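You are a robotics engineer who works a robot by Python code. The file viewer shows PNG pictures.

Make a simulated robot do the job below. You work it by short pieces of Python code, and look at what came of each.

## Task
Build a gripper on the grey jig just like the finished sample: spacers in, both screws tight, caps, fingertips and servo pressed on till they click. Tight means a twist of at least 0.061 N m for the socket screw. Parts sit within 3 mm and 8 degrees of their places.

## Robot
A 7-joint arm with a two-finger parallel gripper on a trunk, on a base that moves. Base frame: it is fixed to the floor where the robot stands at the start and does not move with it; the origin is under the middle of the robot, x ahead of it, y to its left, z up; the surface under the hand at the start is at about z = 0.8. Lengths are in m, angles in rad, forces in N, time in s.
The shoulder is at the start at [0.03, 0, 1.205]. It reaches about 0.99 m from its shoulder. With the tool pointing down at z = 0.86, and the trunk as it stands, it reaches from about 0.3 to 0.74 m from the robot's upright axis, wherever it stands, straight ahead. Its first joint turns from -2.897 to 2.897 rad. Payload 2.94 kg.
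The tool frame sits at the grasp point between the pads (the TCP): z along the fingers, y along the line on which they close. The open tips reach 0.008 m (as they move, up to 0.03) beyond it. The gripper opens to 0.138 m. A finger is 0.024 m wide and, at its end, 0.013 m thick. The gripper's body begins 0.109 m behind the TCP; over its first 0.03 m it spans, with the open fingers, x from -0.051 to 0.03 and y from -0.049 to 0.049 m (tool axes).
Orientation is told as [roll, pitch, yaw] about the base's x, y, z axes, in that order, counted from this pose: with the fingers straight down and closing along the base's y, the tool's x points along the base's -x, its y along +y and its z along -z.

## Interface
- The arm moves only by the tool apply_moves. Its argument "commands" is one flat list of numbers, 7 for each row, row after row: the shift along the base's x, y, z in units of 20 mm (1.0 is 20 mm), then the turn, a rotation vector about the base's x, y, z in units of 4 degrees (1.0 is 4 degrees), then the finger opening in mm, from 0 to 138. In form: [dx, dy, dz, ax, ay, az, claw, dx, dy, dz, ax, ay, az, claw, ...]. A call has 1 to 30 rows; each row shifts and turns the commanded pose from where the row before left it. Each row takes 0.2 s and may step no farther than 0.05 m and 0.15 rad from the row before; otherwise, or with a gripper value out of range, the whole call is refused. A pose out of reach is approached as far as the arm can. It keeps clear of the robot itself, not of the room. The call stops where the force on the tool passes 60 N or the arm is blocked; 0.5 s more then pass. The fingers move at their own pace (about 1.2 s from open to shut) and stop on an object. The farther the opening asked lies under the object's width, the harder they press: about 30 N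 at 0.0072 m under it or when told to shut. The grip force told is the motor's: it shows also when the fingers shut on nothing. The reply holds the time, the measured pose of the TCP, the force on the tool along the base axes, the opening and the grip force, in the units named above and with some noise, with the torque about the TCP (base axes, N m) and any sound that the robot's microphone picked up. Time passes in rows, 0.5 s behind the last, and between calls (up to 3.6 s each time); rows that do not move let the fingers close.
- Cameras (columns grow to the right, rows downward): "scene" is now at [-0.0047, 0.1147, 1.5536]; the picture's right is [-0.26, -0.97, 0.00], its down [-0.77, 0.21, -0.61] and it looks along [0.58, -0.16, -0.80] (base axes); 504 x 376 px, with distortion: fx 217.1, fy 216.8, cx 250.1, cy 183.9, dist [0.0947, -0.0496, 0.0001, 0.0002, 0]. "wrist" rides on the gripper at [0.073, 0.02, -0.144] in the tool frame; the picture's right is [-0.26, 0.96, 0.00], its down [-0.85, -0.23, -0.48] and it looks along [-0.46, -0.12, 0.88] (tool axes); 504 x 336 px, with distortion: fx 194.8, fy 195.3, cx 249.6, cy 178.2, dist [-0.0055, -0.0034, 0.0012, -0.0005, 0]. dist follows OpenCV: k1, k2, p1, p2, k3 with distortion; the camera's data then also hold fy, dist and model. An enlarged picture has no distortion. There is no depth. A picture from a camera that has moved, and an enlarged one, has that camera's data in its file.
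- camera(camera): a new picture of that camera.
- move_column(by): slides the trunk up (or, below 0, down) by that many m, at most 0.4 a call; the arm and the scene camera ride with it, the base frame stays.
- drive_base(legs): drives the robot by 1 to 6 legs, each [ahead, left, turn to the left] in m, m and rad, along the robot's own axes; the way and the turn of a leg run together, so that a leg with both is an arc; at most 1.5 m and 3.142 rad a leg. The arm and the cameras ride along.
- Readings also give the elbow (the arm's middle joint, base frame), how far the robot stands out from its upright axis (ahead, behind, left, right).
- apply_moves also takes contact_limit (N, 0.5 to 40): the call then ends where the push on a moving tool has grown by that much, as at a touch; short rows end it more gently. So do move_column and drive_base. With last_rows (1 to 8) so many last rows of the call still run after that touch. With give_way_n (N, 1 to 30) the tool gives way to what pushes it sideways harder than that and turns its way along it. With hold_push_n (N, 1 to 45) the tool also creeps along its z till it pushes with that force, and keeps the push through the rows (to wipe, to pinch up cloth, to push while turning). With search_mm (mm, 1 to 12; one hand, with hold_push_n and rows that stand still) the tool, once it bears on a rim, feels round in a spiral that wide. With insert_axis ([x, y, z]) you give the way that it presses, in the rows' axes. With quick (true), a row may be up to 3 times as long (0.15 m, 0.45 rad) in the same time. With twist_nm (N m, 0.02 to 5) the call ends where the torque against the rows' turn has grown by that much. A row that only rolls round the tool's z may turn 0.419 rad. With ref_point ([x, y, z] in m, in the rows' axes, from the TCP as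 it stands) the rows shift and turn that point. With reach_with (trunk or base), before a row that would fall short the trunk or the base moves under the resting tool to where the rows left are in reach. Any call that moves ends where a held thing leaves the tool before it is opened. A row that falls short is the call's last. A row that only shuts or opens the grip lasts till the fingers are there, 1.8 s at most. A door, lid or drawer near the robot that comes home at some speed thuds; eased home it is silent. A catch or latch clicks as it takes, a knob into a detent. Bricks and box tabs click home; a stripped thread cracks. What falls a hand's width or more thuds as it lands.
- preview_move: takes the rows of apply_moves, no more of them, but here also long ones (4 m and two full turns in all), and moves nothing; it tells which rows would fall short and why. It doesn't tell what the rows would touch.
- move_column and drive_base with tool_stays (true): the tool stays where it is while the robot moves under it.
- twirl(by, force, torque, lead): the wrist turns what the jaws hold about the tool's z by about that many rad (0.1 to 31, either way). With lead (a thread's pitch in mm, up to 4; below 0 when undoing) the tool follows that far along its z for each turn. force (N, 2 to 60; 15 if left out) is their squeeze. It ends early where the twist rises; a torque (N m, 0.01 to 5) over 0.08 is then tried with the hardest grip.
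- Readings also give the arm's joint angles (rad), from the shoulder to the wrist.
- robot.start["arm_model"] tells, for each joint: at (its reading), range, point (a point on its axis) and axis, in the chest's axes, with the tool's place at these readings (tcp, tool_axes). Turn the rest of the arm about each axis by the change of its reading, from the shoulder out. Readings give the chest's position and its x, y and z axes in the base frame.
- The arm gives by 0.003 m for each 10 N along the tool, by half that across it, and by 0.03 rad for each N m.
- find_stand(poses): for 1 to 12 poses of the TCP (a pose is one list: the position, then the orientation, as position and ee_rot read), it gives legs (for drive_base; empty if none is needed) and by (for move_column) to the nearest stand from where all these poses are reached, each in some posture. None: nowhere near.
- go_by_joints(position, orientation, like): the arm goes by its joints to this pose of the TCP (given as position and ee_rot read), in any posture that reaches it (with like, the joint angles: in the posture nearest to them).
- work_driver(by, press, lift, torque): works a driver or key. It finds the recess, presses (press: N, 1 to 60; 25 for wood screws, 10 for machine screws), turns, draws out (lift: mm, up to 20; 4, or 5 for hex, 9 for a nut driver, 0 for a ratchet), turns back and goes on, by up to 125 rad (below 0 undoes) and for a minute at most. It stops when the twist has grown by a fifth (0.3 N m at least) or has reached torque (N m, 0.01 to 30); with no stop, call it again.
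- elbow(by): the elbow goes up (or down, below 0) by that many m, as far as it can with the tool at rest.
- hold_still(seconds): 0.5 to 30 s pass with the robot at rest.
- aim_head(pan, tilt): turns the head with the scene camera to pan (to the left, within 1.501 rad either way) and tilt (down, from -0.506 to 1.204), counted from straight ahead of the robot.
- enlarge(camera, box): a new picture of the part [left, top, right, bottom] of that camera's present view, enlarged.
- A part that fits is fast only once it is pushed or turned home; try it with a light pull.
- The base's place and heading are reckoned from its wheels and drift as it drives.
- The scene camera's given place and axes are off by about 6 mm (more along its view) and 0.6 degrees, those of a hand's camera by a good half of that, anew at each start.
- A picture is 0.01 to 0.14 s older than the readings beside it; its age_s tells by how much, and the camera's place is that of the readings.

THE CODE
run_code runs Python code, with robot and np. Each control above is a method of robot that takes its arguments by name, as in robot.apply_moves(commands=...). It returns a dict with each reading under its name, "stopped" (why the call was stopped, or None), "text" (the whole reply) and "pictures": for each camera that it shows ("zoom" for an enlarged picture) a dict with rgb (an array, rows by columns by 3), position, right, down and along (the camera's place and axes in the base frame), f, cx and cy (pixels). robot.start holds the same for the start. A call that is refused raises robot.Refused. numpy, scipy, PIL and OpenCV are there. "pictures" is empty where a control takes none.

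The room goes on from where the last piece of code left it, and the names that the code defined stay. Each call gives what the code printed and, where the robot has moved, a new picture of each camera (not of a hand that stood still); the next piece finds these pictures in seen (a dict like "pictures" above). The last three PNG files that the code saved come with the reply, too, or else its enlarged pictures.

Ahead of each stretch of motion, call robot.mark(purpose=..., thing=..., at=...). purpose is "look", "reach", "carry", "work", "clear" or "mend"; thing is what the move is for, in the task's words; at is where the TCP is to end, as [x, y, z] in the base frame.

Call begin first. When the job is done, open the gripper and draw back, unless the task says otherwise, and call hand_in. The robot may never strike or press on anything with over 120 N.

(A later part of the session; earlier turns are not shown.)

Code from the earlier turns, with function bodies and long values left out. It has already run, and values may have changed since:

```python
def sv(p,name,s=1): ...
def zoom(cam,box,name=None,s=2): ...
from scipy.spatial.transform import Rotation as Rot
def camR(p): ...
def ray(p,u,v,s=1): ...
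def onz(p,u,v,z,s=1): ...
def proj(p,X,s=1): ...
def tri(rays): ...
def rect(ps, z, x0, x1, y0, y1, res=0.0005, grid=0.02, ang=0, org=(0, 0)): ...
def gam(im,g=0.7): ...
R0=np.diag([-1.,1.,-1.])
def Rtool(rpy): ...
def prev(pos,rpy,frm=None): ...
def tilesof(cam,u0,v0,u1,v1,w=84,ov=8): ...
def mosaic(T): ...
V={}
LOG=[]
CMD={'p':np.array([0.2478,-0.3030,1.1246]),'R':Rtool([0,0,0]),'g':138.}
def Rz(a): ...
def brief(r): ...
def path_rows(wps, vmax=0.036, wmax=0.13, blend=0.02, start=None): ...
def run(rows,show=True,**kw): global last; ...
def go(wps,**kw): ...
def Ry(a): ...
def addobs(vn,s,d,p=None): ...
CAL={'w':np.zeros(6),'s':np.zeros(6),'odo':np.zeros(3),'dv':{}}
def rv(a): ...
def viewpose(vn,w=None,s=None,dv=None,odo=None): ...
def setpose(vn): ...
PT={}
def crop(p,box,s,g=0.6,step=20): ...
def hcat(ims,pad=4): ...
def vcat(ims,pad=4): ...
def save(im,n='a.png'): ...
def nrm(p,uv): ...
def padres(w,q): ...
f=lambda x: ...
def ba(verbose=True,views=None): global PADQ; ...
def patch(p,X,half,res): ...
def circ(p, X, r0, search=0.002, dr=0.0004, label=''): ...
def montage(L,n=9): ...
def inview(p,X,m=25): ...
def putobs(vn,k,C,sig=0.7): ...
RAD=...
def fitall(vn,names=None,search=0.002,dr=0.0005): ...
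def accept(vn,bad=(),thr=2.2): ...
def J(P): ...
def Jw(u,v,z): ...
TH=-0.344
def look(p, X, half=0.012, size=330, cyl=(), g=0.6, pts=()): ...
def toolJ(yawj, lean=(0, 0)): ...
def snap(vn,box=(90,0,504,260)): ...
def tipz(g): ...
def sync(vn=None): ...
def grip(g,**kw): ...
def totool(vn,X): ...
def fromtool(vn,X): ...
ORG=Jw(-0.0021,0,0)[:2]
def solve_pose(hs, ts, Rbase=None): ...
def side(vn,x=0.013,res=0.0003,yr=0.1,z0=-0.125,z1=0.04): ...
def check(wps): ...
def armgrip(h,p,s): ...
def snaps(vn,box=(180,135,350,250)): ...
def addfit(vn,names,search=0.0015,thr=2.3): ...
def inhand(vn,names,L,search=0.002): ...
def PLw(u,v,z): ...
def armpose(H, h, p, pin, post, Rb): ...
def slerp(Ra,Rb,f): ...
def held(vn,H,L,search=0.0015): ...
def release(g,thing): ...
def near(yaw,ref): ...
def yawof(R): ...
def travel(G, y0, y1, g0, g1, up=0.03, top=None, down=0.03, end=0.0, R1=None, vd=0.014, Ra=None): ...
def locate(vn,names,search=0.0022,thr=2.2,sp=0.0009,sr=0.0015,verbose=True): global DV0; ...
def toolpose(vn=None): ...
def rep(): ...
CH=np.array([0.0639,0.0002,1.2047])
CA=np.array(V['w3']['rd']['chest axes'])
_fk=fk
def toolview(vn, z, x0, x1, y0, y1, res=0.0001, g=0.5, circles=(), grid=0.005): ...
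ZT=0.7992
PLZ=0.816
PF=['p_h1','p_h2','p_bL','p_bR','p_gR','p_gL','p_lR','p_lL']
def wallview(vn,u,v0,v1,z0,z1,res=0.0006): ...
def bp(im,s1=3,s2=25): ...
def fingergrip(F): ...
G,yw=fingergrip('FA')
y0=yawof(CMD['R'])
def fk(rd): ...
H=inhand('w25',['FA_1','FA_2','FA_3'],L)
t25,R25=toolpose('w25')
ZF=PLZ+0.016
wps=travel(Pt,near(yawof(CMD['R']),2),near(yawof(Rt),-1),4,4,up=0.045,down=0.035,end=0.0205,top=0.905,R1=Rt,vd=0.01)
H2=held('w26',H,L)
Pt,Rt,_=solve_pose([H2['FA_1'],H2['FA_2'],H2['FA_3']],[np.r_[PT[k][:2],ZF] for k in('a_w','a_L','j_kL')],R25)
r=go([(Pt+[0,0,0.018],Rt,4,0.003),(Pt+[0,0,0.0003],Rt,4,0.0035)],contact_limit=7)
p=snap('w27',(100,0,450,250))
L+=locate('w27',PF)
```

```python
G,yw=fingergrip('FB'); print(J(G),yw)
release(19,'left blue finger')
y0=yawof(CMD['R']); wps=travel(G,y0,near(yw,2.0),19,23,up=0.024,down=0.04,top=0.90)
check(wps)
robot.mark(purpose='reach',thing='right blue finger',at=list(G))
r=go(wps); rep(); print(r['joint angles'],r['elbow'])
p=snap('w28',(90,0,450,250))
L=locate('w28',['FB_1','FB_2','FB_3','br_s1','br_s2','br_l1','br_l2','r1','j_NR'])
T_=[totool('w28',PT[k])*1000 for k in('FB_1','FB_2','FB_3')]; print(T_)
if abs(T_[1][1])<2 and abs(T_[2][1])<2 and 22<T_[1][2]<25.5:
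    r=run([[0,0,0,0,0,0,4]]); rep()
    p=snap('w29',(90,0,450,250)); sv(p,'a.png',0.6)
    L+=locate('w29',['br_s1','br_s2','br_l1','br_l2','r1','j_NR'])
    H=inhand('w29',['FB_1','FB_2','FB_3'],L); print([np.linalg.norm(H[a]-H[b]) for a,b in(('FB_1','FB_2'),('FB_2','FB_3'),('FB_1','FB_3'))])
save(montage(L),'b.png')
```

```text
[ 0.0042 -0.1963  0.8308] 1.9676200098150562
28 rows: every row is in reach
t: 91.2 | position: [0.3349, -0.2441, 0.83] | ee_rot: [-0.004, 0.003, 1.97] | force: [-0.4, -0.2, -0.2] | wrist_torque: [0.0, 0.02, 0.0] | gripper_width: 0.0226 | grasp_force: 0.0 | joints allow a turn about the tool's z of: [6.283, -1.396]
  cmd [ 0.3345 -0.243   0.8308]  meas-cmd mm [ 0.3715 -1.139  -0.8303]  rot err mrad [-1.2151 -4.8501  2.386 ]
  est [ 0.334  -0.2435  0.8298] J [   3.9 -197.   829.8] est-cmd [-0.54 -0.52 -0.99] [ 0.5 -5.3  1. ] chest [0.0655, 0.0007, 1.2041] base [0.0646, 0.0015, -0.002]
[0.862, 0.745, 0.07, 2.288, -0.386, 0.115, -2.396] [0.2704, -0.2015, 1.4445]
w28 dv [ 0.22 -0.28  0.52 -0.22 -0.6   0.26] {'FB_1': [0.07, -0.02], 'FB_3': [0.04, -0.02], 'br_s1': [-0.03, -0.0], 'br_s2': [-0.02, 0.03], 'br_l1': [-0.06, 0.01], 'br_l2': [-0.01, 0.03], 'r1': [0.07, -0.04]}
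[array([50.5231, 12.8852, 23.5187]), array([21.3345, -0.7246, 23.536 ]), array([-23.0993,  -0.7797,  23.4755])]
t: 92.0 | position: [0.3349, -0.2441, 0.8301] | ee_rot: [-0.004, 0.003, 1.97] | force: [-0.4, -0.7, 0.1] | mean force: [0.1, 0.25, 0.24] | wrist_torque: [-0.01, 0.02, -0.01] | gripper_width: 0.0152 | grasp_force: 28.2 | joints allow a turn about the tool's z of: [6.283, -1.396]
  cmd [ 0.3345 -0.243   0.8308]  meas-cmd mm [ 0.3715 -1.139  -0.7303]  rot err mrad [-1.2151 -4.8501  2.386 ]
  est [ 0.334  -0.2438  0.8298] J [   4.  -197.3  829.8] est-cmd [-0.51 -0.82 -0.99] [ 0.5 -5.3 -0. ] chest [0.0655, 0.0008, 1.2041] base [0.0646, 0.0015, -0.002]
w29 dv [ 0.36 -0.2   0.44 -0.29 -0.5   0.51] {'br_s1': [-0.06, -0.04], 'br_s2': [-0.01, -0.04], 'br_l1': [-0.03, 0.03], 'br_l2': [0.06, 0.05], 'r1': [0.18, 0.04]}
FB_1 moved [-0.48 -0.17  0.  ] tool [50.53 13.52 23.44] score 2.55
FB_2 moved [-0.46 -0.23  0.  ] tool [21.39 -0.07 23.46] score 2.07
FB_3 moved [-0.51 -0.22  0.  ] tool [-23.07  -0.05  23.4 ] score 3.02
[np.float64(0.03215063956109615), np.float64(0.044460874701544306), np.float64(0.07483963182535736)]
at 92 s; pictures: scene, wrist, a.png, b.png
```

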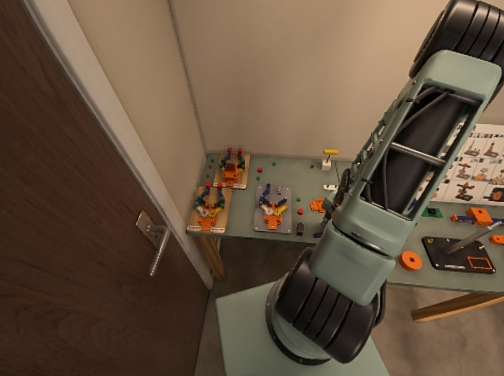

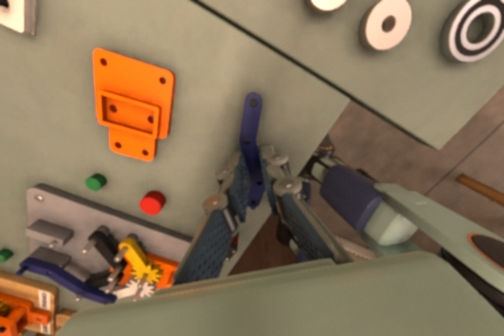

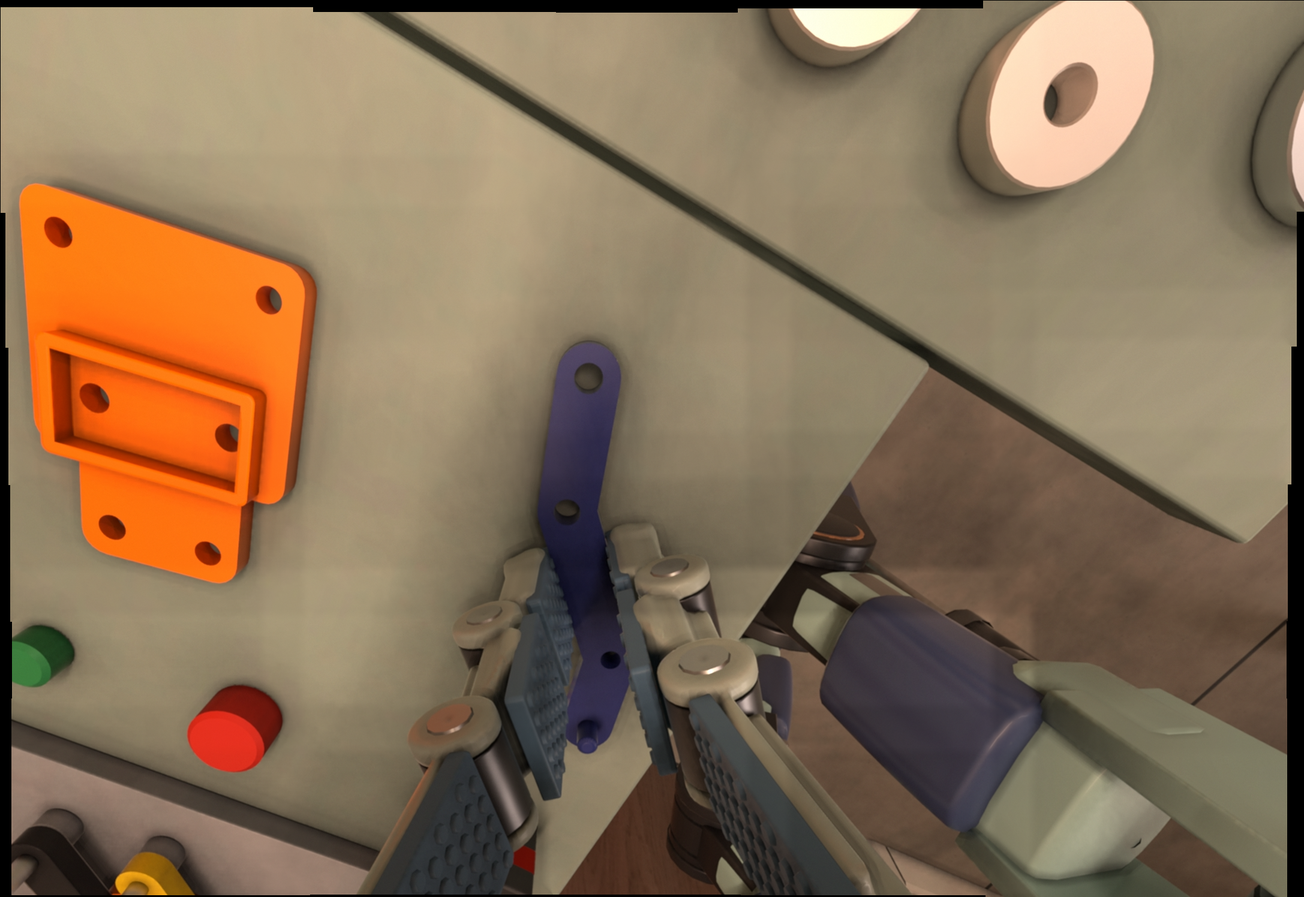

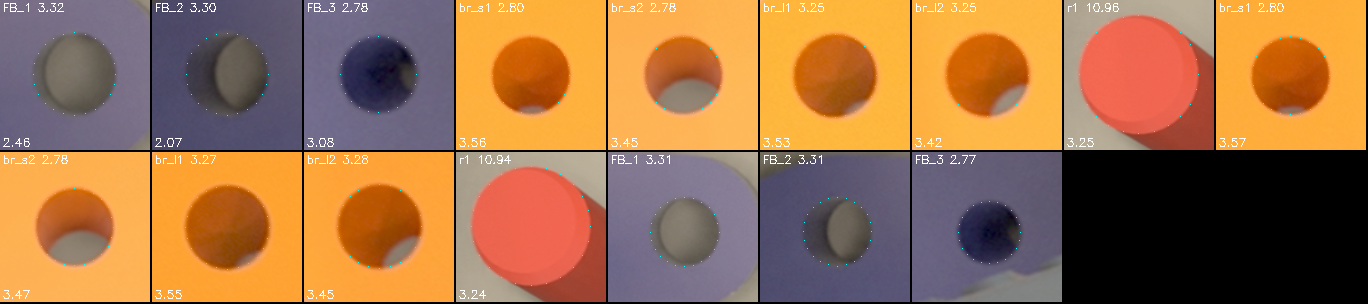

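```python
snaps('s29',(240,170,310,240))
t29,R29=toolpose('w29'); sync('w29')
PT['a_y']=Jw(.0861,-.0515,.8397); PT['a_R']=Jw(.1184,-.0477,.8397)
Pt,Rt,_=solve_pose([H['FB_1'],H['FB_2'],H['FB_3']],[np.r_[PT[k][:2],ZF] for k in('a_y','a_R','j_kR')],R29); print(Pt,J(Pt))
robot.mark(purpose='carry',thing='right blue finger',at=list(Pt))
wps=travel(Pt,near(yawof(CMD['R']),2),near(yawof(Rt),0),4,4,up=0.045,down=0.035,end=0.0205,top=0.905,R1=Rt,vd=0.01)
check(wps); r=go(wps); rep()
p=snap('w30',(100,0,450,250)); sv(p,'a.png',0.6)
L=locate('w30',PF+['a_w','a_L'])
H2=held('w30',H,L)
for k in('a_y','a_R','j_kR'): print(k,J(PT[k])*1000)
L+= [look(V['w30'],PT[k],0.005,150,[(PT[k][0],PT[k][1],.8383,.8383,.003)]) for k in('a_y','a_R')]
save(montage(L),'b.png')
```

```text
[ 0.5129 -0.1368  0.8554] [ 0.1363 -0.0363  0.8554]
19 rows: every row is in reach
t: 96.1 | position: [0.5134, -0.1361, 0.876] | ee_rot: [-0.009, 0.0, 0.206] | force: [0.1, 0.2, 0.3] | wrist_torque: [0.04, 0.02, -0.03] | gripper_width: 0.0152 | grasp_force: 27.3 | joints allow a turn about the tool's z of: [4.538, -3.491]
  cmd [ 0.5129 -0.1368  0.8759]  meas-cmd mm [0.5243 0.7407 0.0772]  rot err mrad [-3.0972 -2.7256 -4.0934]
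  est [ 0.5129 -0.136   0.8751] J [136.1 -35.5 875.1] est-cmd [ 0.06  0.8  -0.83] [-2.5 -1.3 -6. ] chest [0.0656, 0.0007, 1.2037] base [0.0646, 0.0014, -0.002]
w30 dv [ 0.77 -0.55  0.35 -0.13 -0.22  3.34] {'p_h1': [-0.11, -0.06], 'p_h2': [-0.1, 0.11], 'p_bL': [0.07, -0.04], 'p_bR': [-0.07, 0.04], 'p_gR': [-0.15, -0.03], 'p_gL': [0.02, 0.06], 'p_lR': [0.05, 0.11], 'p_lL': [0.14, 0.1], 'a_w': [0.13, -0.31]}
FB_1 slip [ 0.53  0.14 -0.  ] J [ 86.18 -51.05 851.94] 2.48
FB_2 slip [ 0.04  0.05 -0.  ] J [118.58 -47.18 852.01] 2.01
FB_3 slip [ 0.04 -0.04  0.  ] J [156.49 -23.95 852.02] 1.88
a_y [ 86.1 -51.5 839.7]
a_R [118.4 -47.7 839.7]
j_kR [156.  -24.3 831. ]
at 96 s; pictures: scene, wrist, a.png, b.png
```

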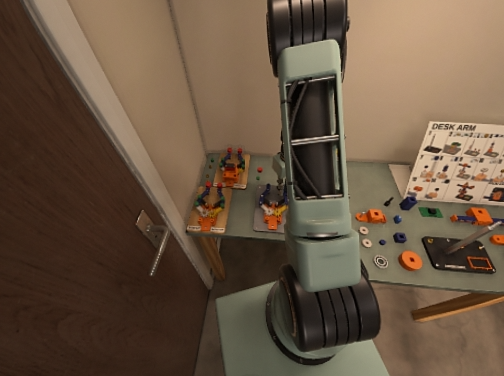

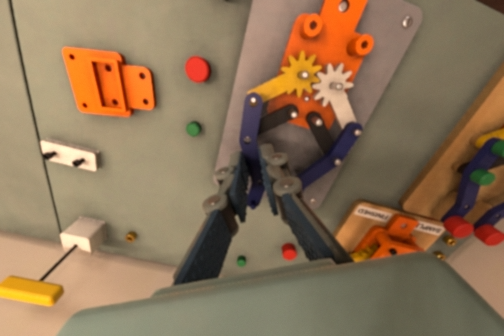

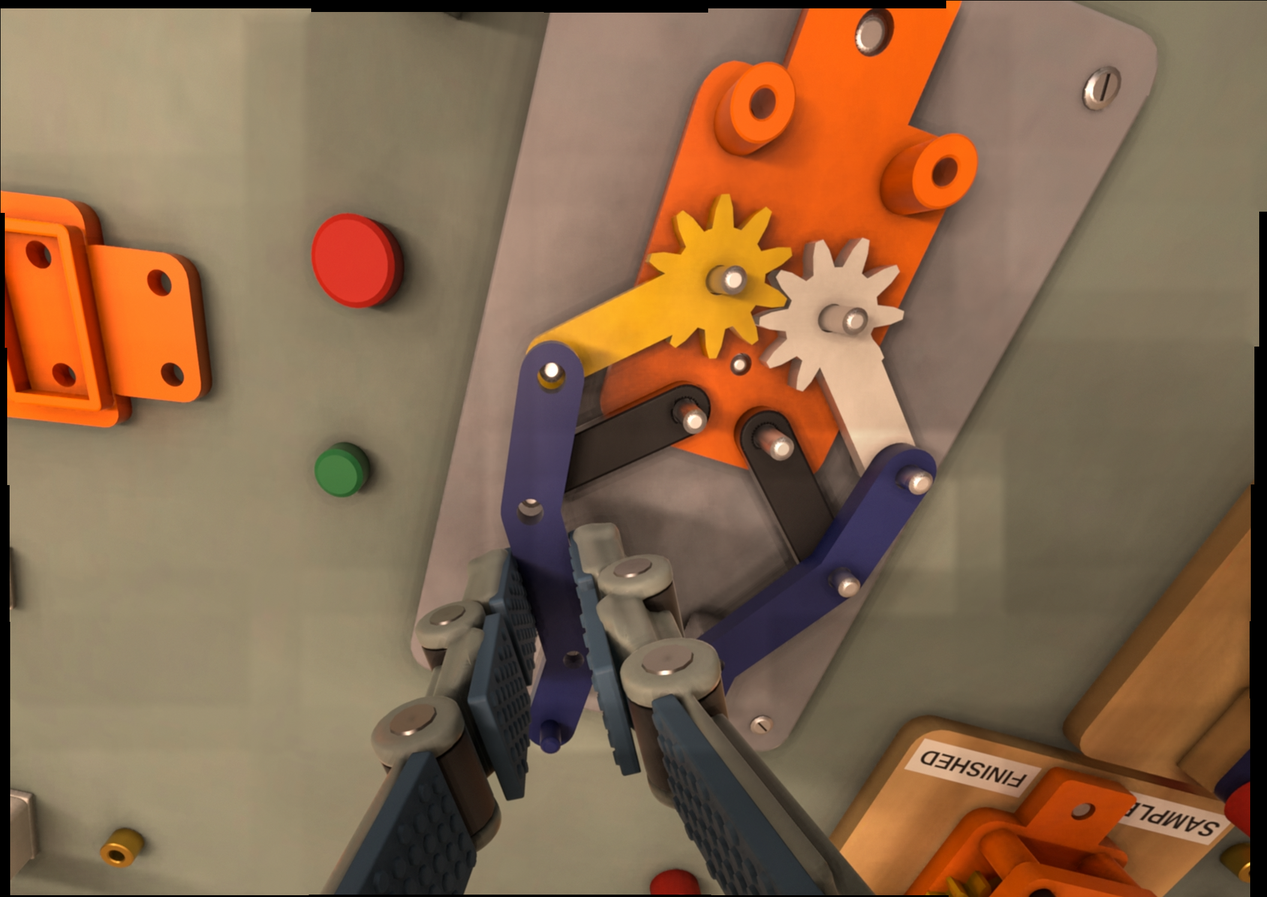

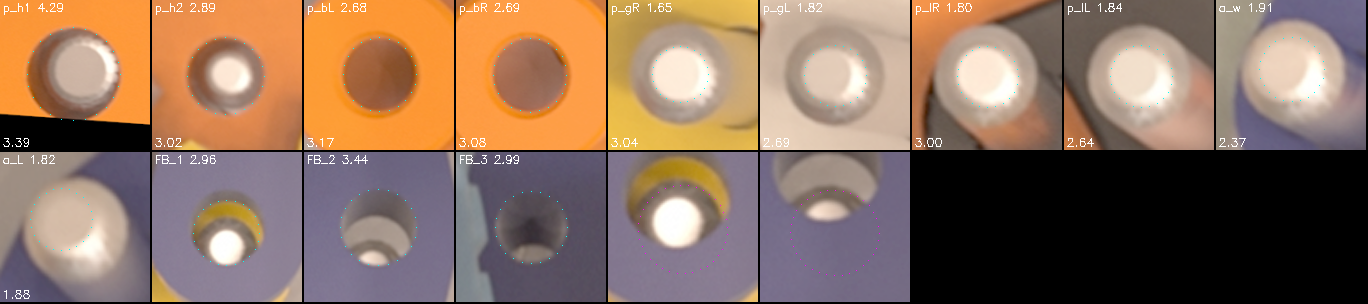

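```python
sync('w30')
Pt,Rt,_=solve_pose([H['FB_1'],H['FB_2'],H['FB_3']],[np.r_[PT[k][:2],ZF] for k in('a_y','a_R','j_kR')],R29)
r=go([(Pt+[0,0,0.018],Rt,4,0.003),(Pt+[0,0,0.0003],Rt,4,0.0035)],contact_limit=7); rep()
p=snap('w31',(100,0,450,250)); sv(p,'a.png',0.6)
L=locate('w31',PF)
for k in H: print(k,J(fromtool('w31',H[k]))*1000)
V['w30b']=V['w30']
save(gam(rect([V['s1']],0.809,0.15,0.39,0.24,0.36,res=0.00025,grid=0.02,ang=TH,org=ORG)),'b.png')
```

```text
t: 97.9 | position: [0.5128, -0.1364, 0.8569] | ee_rot: [-0.002, 0.002, 0.209] | force: [0.6, 0.0, 1.1] | wrist_torque: [0.01, -0.08, 0.01] | gripper_width: 0.0152 | grasp_force: 27.9 | joints allow a turn about the tool's z of: [4.538, -3.491]
  cmd [ 0.5129 -0.1368  0.8557]  meas-cmd mm [-0.0757  0.4407  1.1772]  rot err mrad [ 3.3378  0.6821 -1.1039]
  est [ 0.5128 -0.1377  0.8564] J [136.6 -37.1 856.4] est-cmd [-0.03 -0.87  0.63] [ 3.1  0.8 -2.6] chest [0.0655, 0.0009, 1.2038] base [0.0646, 0.0015, -0.002]
w31 dv [ 0.24  0.1   0.09  0.35  0.41 -0.35] {'p_h2': [0.06, 0.04], 'p_bL': [0.25, -0.06], 'p_bR': [0.07, 0.03], 'p_gR': [-0.03, -0.02], 'p_gL': [-0.35, -0.01], 'p_lR': [0.16, 0.11], 'p_lL': [-0.21, -0.09]}
FB_1 [ 86.0504 -51.7976 833.1044]
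FB_2 [117.9896 -48.1162 833.0415]
FB_3 [155.8586 -24.8202 832.9941]
at 98 s; pictures: scene, wrist, a.png, b.png
```

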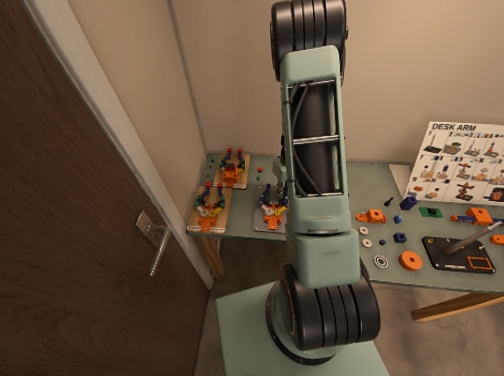

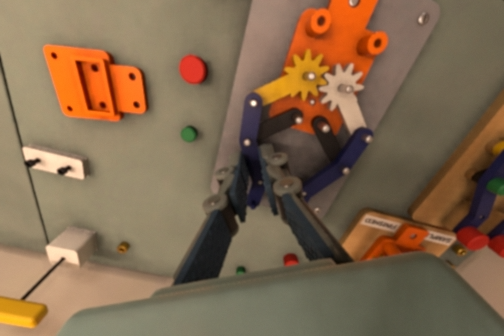

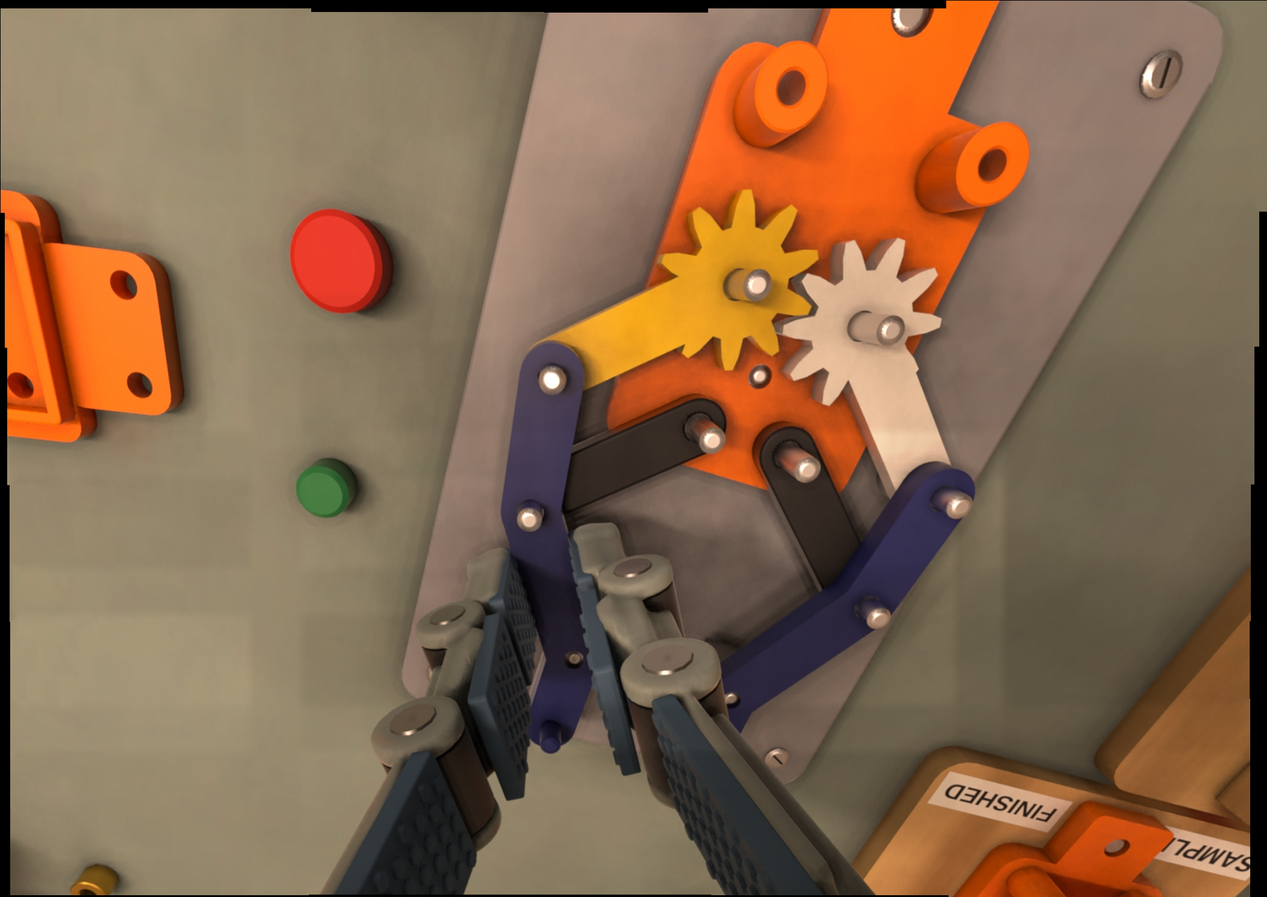

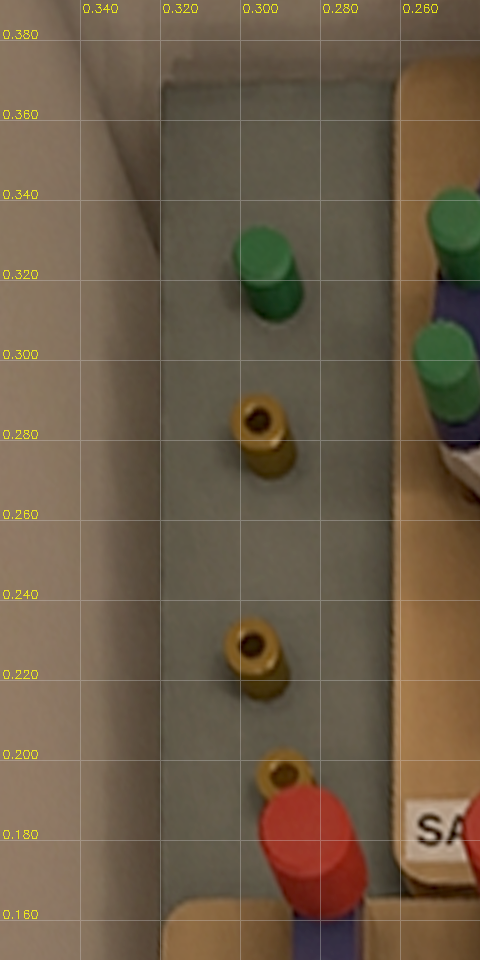

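```python
def Rl(yawj,lean=0): return Ry(TH+np.radians(yawj))@Rot.from_euler('y',-np.radians(lean)).as_matrix()
def roundgrip(k,yawj,lean,w,h=0.0025):
    R=Rl(yawj,lean); return np.r_[PT[k][:2],ZT+h]-R[:,2]*tipz(w),R
def extents(P,R,g):
    pts=[[sx*.03,sy*.049,z] for sx in(-1,1) for sy in(-1,1) for z in(-.109,-.17)]+[[-.051,sy*.017,z] for sy in(-1,1) for z in(-.115,-.16)]+[[.095,.02+sy*.02,-.14] for sy in(-1,1)]+[[.052*np.cos(t),.052*np.sin(t),z] for t in np.arange(0,6.3,.2) for z in(-.24,-.3)]
    Q=np.array([J(P+R@np.array(q)) for q in pts]); return Q.max(0)[:2].round(4)
G,R=roundgrip('sp1',90,0,14); print(J(G),extents(G,R,21))
release(19,'right blue finger')
y0=yawof(CMD['R']); wps=travel(G,y0,TH+np.pi/2,19,22,up=0.024,down=0.035,top=0.895)
wps[2]=(wps[2][0],slerp(wps[2][1],R,0.5))+wps[2][2:]; wps[3]=(wps[3][0],R)+wps[3][2:]
print([extents(w[0],w[1],22) for w in wps]); check(wps)
robot.mark(purpose='reach',thing='spacer 1',at=list(G))
r=go(wps); rep(); print(r['joint angles'],r['elbow'])
p=snap('w32',(90,0,504,250)); sv(p,'a.png',0.55)
L=locate('w32',['sp1','br_s1','br_s2','br_l1','br_l2','g1','j_FR'])
print(totool('w32',PT['sp1'])*1000); save(montage(L),'b.png')
```

```text
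[ 0.3255 -0.1739  0.8308] [ 0.3773 -0.122 ]
[array([0.1885, 0.0222]), array([0.2182, 0.0011]), array([ 0.2858, -0.0513]), array([ 0.3584, -0.1082]), array([ 0.3773, -0.122 ]), array([ 0.3773, -0.122 ])]
16 rows: every row is in reach
t: 102.2 | position: [0.6438, -0.33, 0.8301] | ee_rot: [0.0, 0.004, 1.226] | force: [-0.3, 0.4, -0.4] | wrist_torque: [0.01, 0.02, 0.01] | gripper_width: 0.0213 | grasp_force: 0.1 | joints allow a turn about the tool's z of: [5.236, -1.571]
  cmd [ 0.6446 -0.3302  0.8308]  meas-cmd mm [-0.7568  0.2088 -0.7303]  rot err mrad [-3.7651  1.3505 -0.7963]
  est [ 0.6442 -0.3315  0.8305] J [ 325.7 -175.2  830.5] est-cmd [-0.31 -1.3  -0.37] [-5.7  2.2 -0.9] chest [0.0656, 0.0007, 1.2056] base [0.0645, 0.0015, -0.002]
[0.524, 1.218, -0.031, 1.04, 0.03, 0.883, -1.78] [0.3971, -0.1744, 1.2972]
w32 dv [ 0.42  0.31  0.16 -0.47 -0.35  1.28] {'sp1': [0.03, 0.15], 'br_s1': [0.02, -0.07], 'br_l1': [-0.02, -0.01], 'g1': [-0.13, -0.19]}
[-1.0548  0.0496 21.9111]
at 102 s; pictures: scene, wrist, a.png, b.png
```

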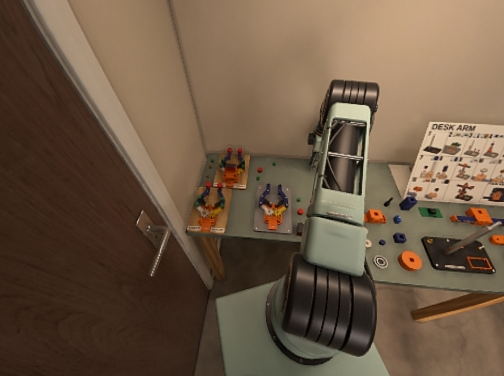

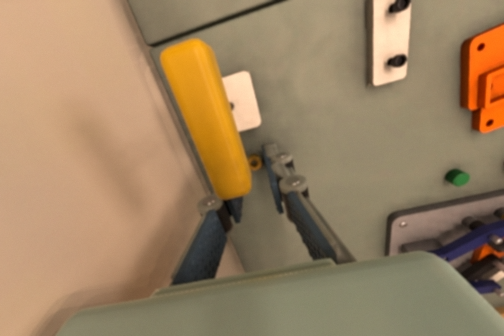

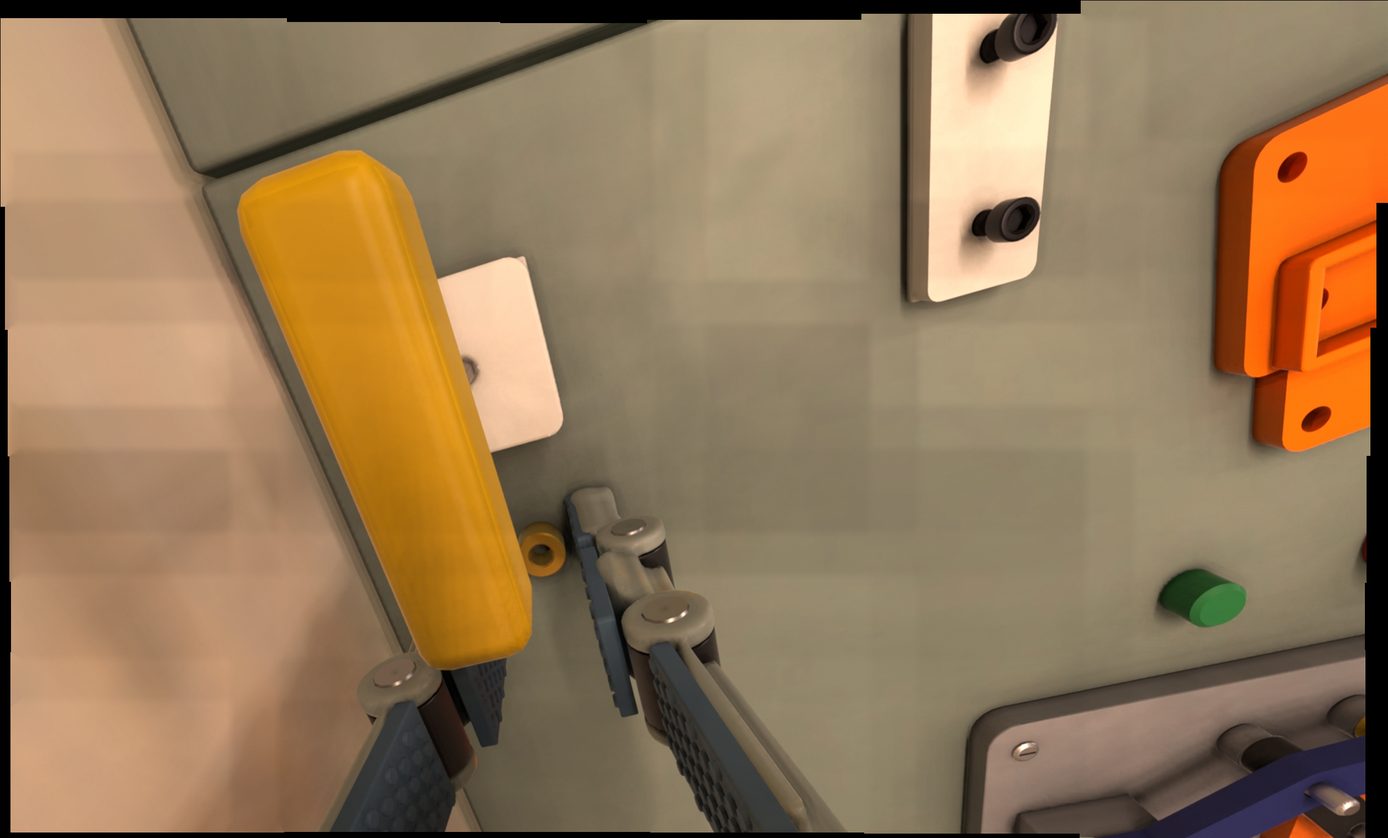

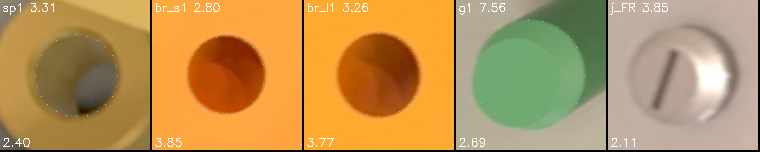

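```python
V['w32b']=mosaic(tilesof('wrist',0,40,200,250)); V['w32b']['rd']=LOG[-1]; CAL['dv']['w32b']=CAL['dv']['w32']; setpose('w32b')
rows=[]
for u_ in(0.383,0.39,0.40):
    rows.append(hcat([np.repeat((128+bp(wallview(vn,u_,-0.30,-0.15,0.84,0.93,0.0004),4,50)*1500).clip(0,255).astype(np.uint8)[...,None],3,2) for vn in('s1','w2','w32b')]))
save(vcat(rows),'c.png')
r=run([[0,0,0,0,0,0,4]]); rep()
p=snap('w33',(150,0,504,250))
L=locate('w33',['br_s1','br_l1','g1'])
for k in('sp1','sp2','sp3','sp4'): RAD[k]=3.3
H=inhand('w33',['sp1'],L); h=H['sp1']
L.append(toolview('w33',h[2],-0.012,0.012,-0.012,0.012,0.00008,circles=[(h[0],h[1],.0033),(h[0],h[1],.0068)]))
t_,R_=toolpose('w33'); sync('w33')
ZS=PLZ+0.008+(PT['sp1'][2]-ZT)
Rt=R_; Pt=np.r_[PT['p_gR'][:2],ZS]-Rt@h
robot.mark(purpose='carry',thing='spacer 1',at=list(Pt))
y0=yawof(CMD['R']); wps=travel(Pt,y0,y0,4,4,up=0.045,down=0.035,end=0.02,top=0.895,R1=Rt,vd=0.01)
r=go(wps); rep()
p=snap('w34',(100,0,450,250)); sv(p,'a.png',0.6)
L2=locate('w34',['p_h1','p_h2','p_bL','p_bR','p_gL','p_lL','p_lR','a_y','a_R','br_l1','br_l2'])
H2=held('w34',H,L2); print(J(PT['p_gR'])*1000)
save(vcat([hcat(L),montage(L2)]),'b.png')
```

```text
t: 103.0 | position: [0.6438, -0.33, 0.8301] | ee_rot: [0.0, 0.004, 1.226] | force: [-0.4, -0.6, -0.2] | mean force: [-0.01, 0.09, -0.09] | wrist_torque: [-0.01, -0.06, -0.02] | gripper_width: 0.0137 | grasp_force: 24.4 | joints allow a turn about the tool's z of: [5.236, -1.571]
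  cmd [ 0.6446 -0.3302  0.8308]  meas-cmd mm [-0.7568  0.2088 -0.7303]  rot err mrad [-3.7651  1.3505 -0.7963]
  est [ 0.6443 -0.3313  0.8305] J [ 325.6 -175.   830.5] est-cmd [-0.29 -1.09 -0.37] [-5.7  2.2 -0.9] chest [0.0656, 0.0008, 1.2056] base [0.0646, 0.0015, -0.002]
w33 dv [ 0.3   0.07 -0.04 -0.06 -0.01  0.05] {'br_s1': [-0.01, 0.0], 'br_l1': [0.02, 0.02], 'g1': [-0.05, -0.15]}
sp1 moved [-0.08 -0.33  0.  ] tool [-0.98 -0.03 21.71] score 2.35
t: 106.4 | position: [0.4439, -0.0904, 0.8757] | ee_rot: [0.006, -0.001, 1.226] | force: [-0.2, -0.8, -0.8] | wrist_torque: [-0.03, 0.02, -0.03] | gripper_width: 0.0137 | grasp_force: 24.3 | joints allow a turn about the tool's z of: [5.585, -2.618]
  cmd [ 0.4438 -0.0915  0.8752]  meas-cmd mm [0.1062 1.057  0.4833]  rot err mrad [8.7562 3.1381 0.0656]
  est [ 0.4439 -0.0906  0.875 ] J [ 55.8 -16.  875. ] est-cmd [ 0.14  0.84 -0.19] [9.6 3.6 1.4] chest [0.0644, 0.0007, 1.2045] base [0.0645, 0.0015, -0.002]
w34 dv [-0.14 -0.46  0.55 -1.25 -0.01  0.8 ] {'p_h1': [0.02, -0.24], 'p_bR': [-0.0, -0.06], 'a_y': [-0.02, 0.21], 'a_R': [-0.07, 0.28], 'br_l1': [0.07, -0.15]}
sp1 slip [0.1  0.07 0.  ] J [ 55.39 -15.78 853.86] 1.94
[ 56.0214 -15.9873 839.5072]
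at 106 s; pictures: scene, wrist, c.png, a.png, b.png
```

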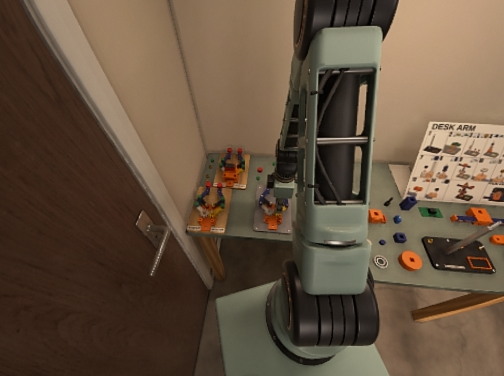

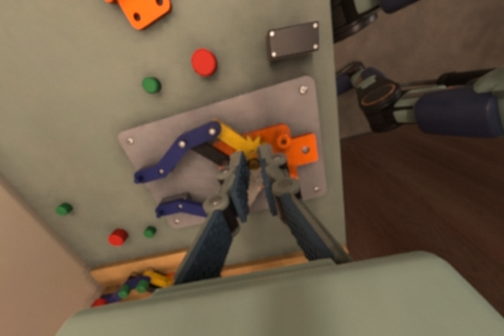

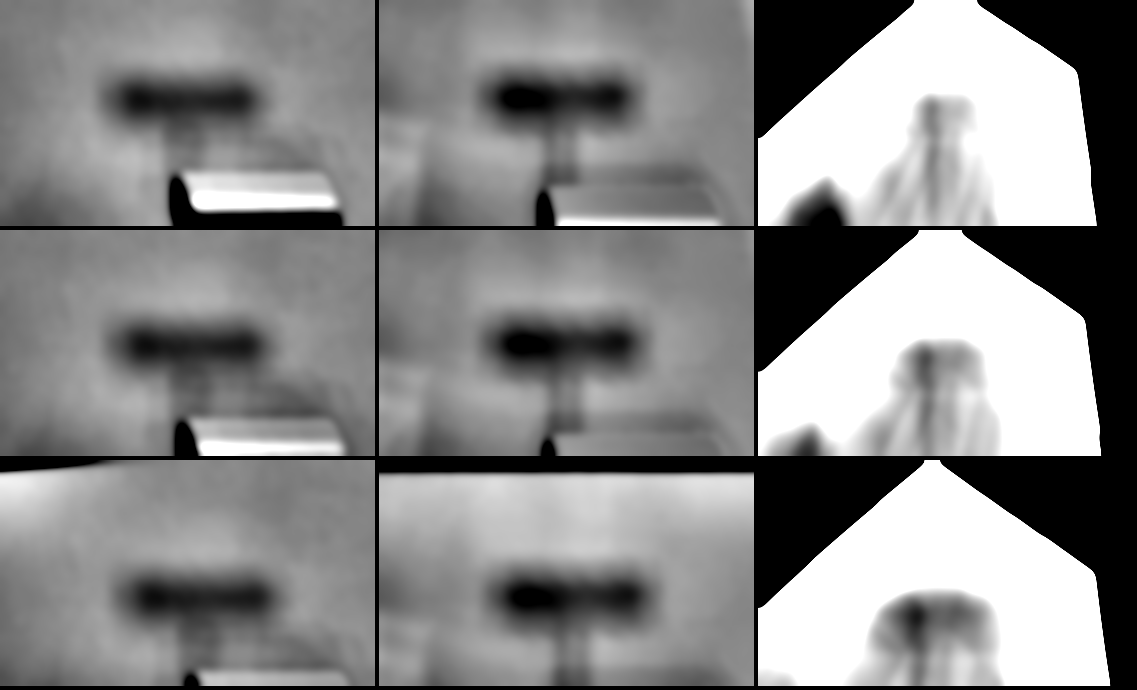

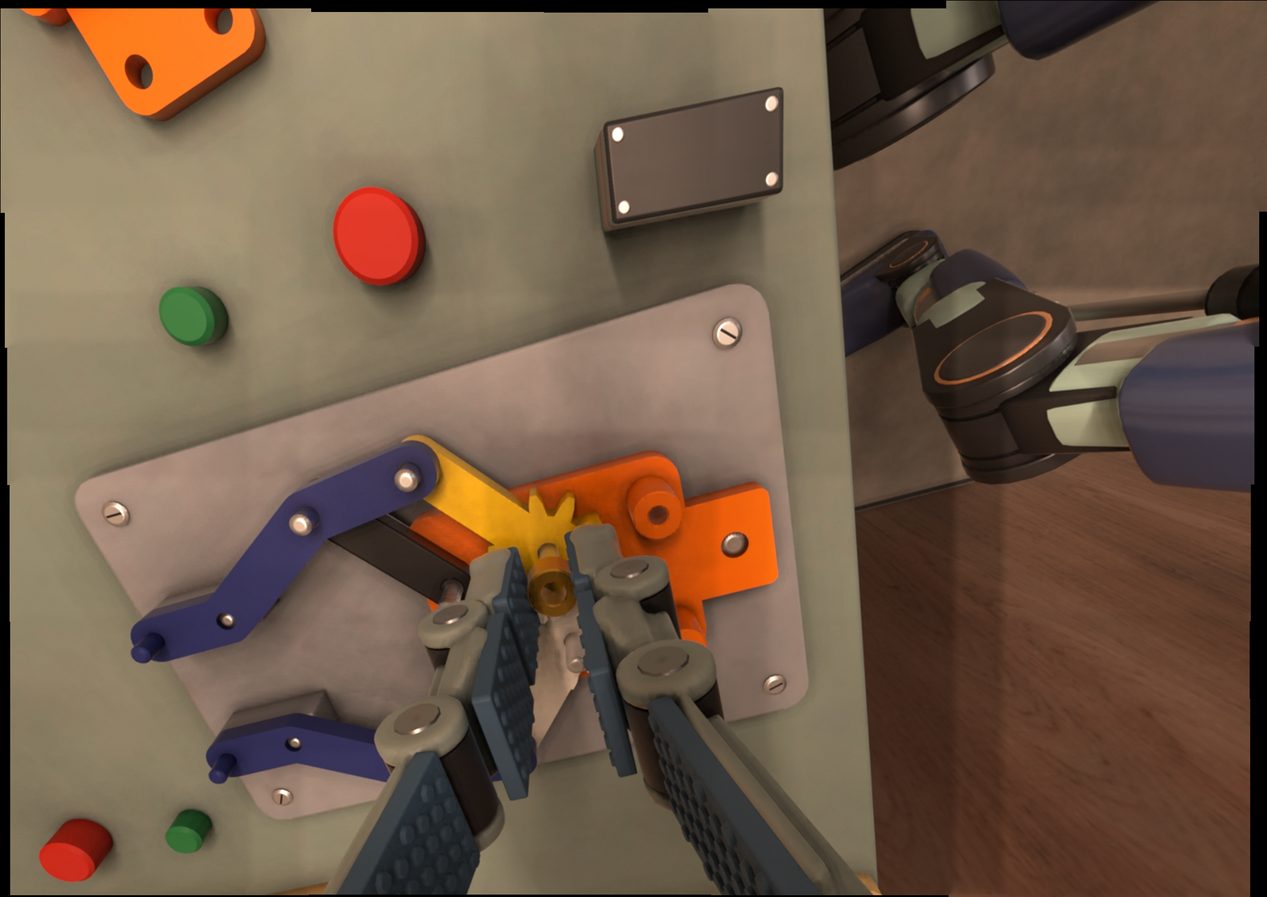

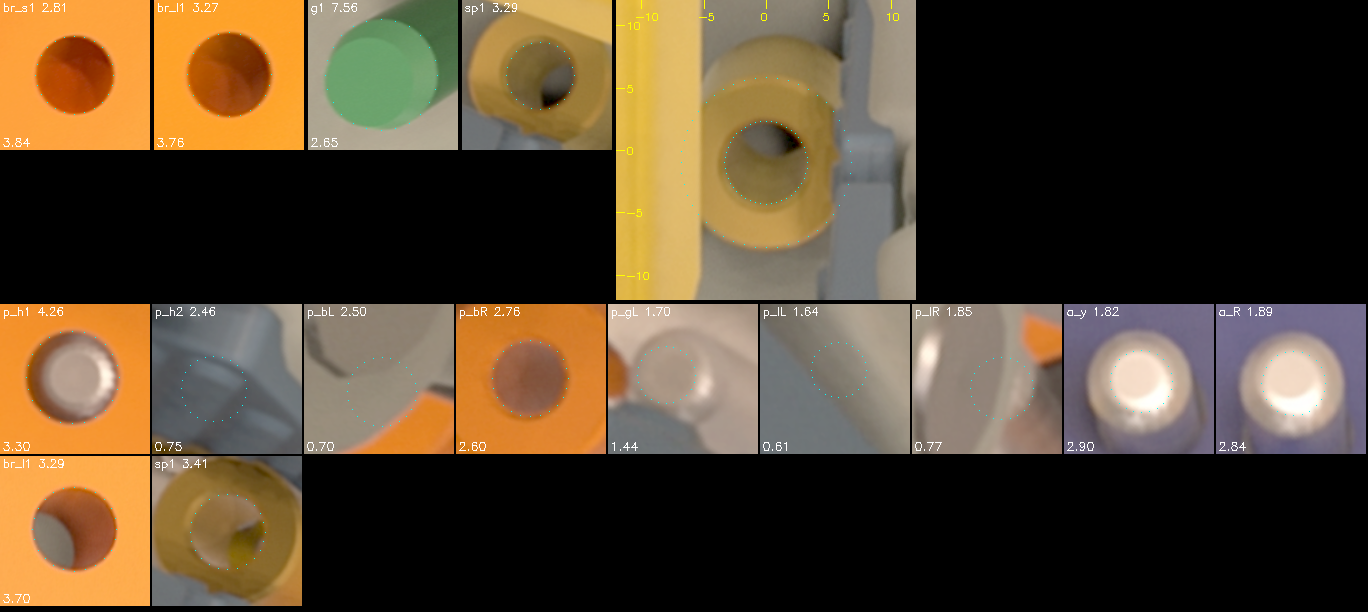

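```python
sync('w34'); Rt=Rl(90,0); Pt=np.r_[PT['p_gR'][:2],ZS]-Rt@h
r=go([(Pt+[0,0,0.0175],Rt,4,0.003),(Pt+[0,0,0.0005],Rt,4,0.004)],contact_limit=6); rep()
p=snap('w35',(100,30,450,250)); sv(p,'a.png',0.6)
L=locate('w35',['p_h1','p_bR','a_y','a_R','br_l1','br_l2'])
print(J(fromtool('w35',h))*1000,ZS)
save(gam(rect([V['s1'],],0.833,0.14,0.30,0.22,0.34,res=0.00025,grid=0.01,ang=TH,org=ORG)),'b.png')
for k,yj,ln in(('sp2',90,5),('sp2',80,5),('sp4',70,5),('sp3',90,6),('g4',70,7)):
    G,R=roundgrip(k,yj,ln,14,0.003); print(k,yj,J(G),extents(G,R,20),prev(G,Rot.from_matrix(R@R0.T).as_euler('xyz'),LOG[-1])['text'])
```

```text
t: 107.7 | position: [0.4447, -0.0909, 0.8715] | ee_rot: [-0.005, 0.006, 1.228] | force: [0.3, -0.6, 0.4] | wrist_torque: [0.02, 0.02, -0.01] | gripper_width: 0.0133 | grasp_force: 23.4 | joints allow a turn about the tool's z of: [5.585, -2.618] | stopped in row 4: the force on the tool changed by as much as was asked; the commanded pose now lies on the row's line, as far along as the tool got
  cmd [ 0.4447 -0.0909  0.8715]  meas-cmd mm [0. 0. 0.]  rot err mrad [-7.3331 -2.6879  1.2187]
  est [ 0.4449 -0.0908  0.8709] J [ 56.8 -15.8 870.9] est-cmd [ 0.16  0.12 -0.62] [-7.7 -2.7  2.2] chest [0.0645, 0.0006, 1.2044] base [0.0646, 0.0015, -0.002]
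w35 dv [-0.7  -0.64  0.8  -0.68 -0.11  1.96] {'p_h1': [0.03, -0.14], 'p_bR': [0.22, -0.11], 'a_y': [-0.11, 0.12], 'a_R': [-0.1, 0.14]}
[ 56.3077 -15.7086 849.9695] 0.8334978617916527
sp2 90 [0.2288 0.2946 0.8312] [0.2806 0.3354] every row is in reach
sp2 80 [0.2283 0.2947 0.8312] [0.2801 0.3378] every row is in reach
sp4 70 [0.1954 0.2866 0.8312] [0.2484 0.3307] every row is in reach
sp3 90 [0.285  0.2925 0.8312] [0.3368 0.3312] every row is in reach
g4 70 [0.3246 0.2913 0.8311] [0.3763 0.3315] every row is in reach
at 108 s; pictures: scene, wrist, a.png, b.png
```

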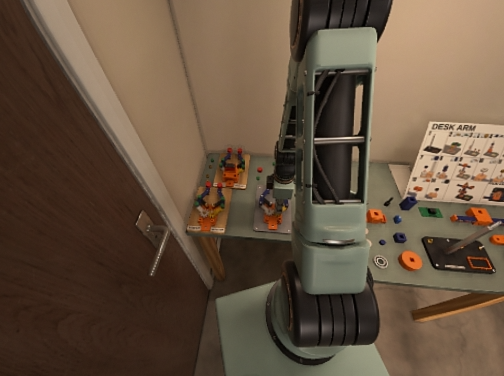

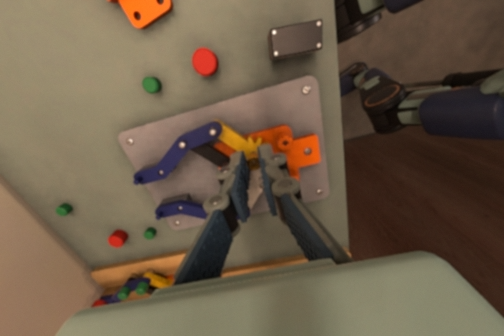

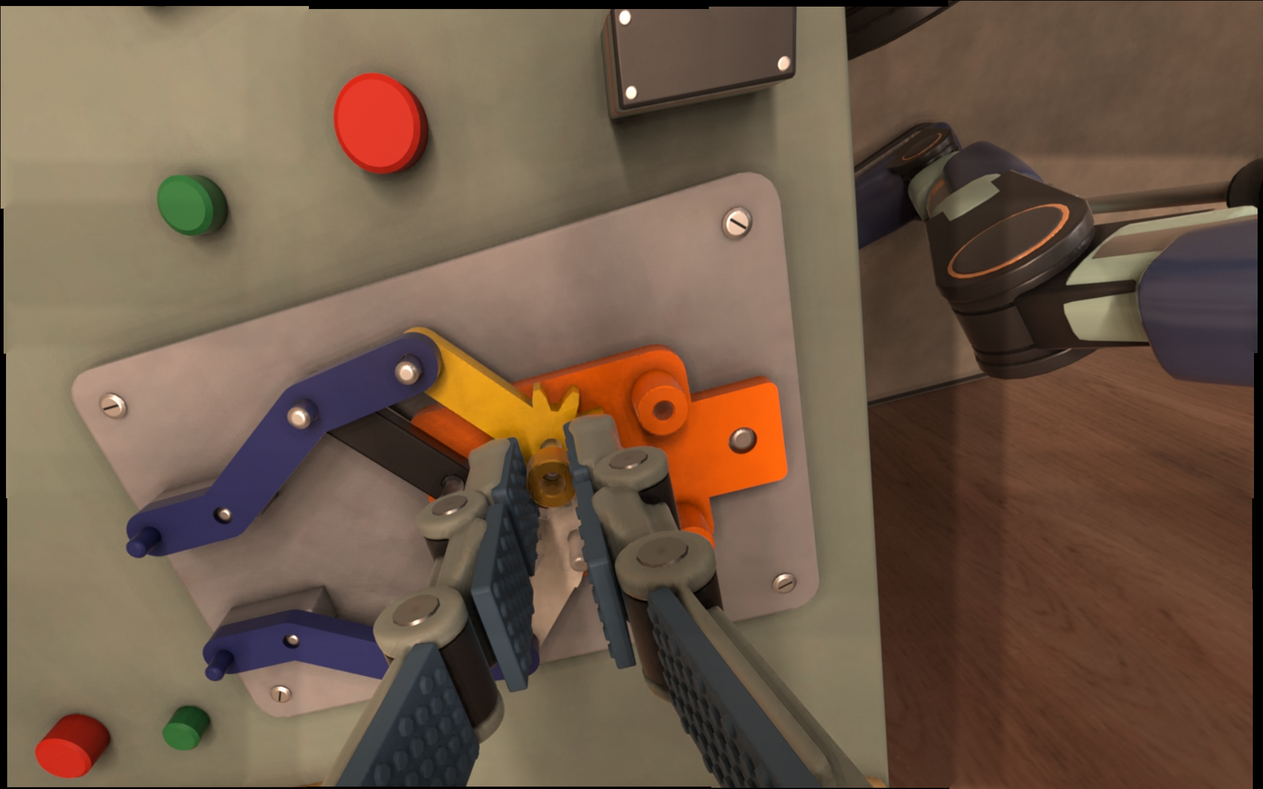

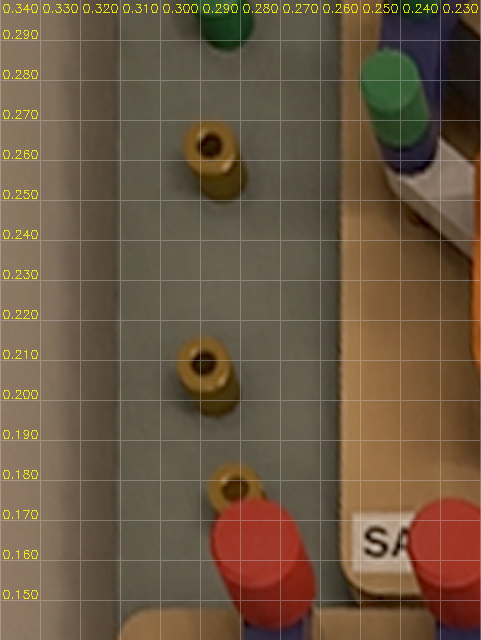

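```python
ims=[]
for v in('w34','w35'):
    pin=totool(v,PT['p_gR']); print(v,'pin top in tool',pin*1000)
    im=toolview(v,h[2],-0.012,0.022,-0.012,0.012,0.00005,circles=[(h[0],h[1],.0033),(h[0],h[1],.0068)]); ims.append(im)
save(hcat(ims),'a.png')
save(hcat([look(V[v],np.r_[PT['p_gR'][:2],0.838],0.018,600,[(*PT['p_gR'][:2],PLZ+.008,.838,.003),(*fromtool(v,h)[:2],fromtool(v,h)[2]-.0095,fromtool(v,h)[2],.0068)],g=0.5) for v in('w34','w35')]),'b.png')
print(LOG[-1])
```

```text
w34 pin top in tool [-0.668  -0.6805 36.0622]
w35 pin top in tool [-0.7803  0.3167 32.1754]
{'stopped': "stopped in row 4: the force on the tool changed by as much as was asked; the commanded pose now lies on the row's line, as far along as the tool got", 'text': "t: 107.7\nposition: [0.4447, -0.0909, 0.8715]\nee_rot: [-0.005, 0.006, 1.228]\nforce: [0.3, -0.6, 0.4]\nwrist_torque: [0.02, 0.02, -0.01]\ngripper_width: 0.0133\ngrasp_force: 23.4\njoint angles: [0.213, 0.637, -0.038, 2.255, 0.065, 0.246, -1.536]\nelbow: [0.3292, -0.0503, 1.4729]\njoints allow a turn about the tool's z of: [5.585, -2.618]\ntrunk travel left (down, up): [-0.425, 0.029]\nrobot x, y, heading: [0.0646, 0.0015, -0.002]\nstands out: [0.435, 0.283, 0.283, 0.283]\nchest position: [0.0645, 0.0006, 1.2044]\nchest axes: [[1.0, -0.0005, -0.0002], [0.0005, 1.0, 0.0001], [0.0002, -0.0001, 1.0]]\nhead pan, tilt: [-0.264, 0.92]\nstopped in row 4: the force on the tool changed by as much as was asked; the commanded pose now lies on the row's line, as far along as the tool got", 't': 107.7, 'position': [0.4447, -0.0909, 0.8715], 'ee_rot': [-0.005, 0.006, 1.228], 'force': [0.3, -0.6, 0.4], 'wrist_torque': [0.02, 0.02, -0.01], 'gripper_width': 0.0133, 'grasp_force': 23.4, 'joint angles': [0.213, 0.637, -0.038, 2.255, 0.065, 0.246, -1.536],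 'elbow': [0.3292, -0.0503, 1.4729], "joints allow a turn about the tool's z of": [5.585, -2.618], 'trunk travel left (down, up)': [-0.425, 0.029], 'robot x, y, heading': [0.0646, 0.0015, -0.002], 'stands out': [0.435, 0.283, 0.283, 0.283], 'chest position': [0.0645, 0.0006, 1.2044], 'chest axes': [[1.0, -0.0005, -0.0002], [0.0005, 1.0, 0.0001], [0.0002, -0.0001, 1.0]], 'head pan, tilt': [-0.264, 0.92], 'stopped in row 4': "the force on the tool changed by as much as was asked; the commanded pose now lies on the row's line, as far along as the tool got"}
at 108 s; pictures: a.png, b.png
```

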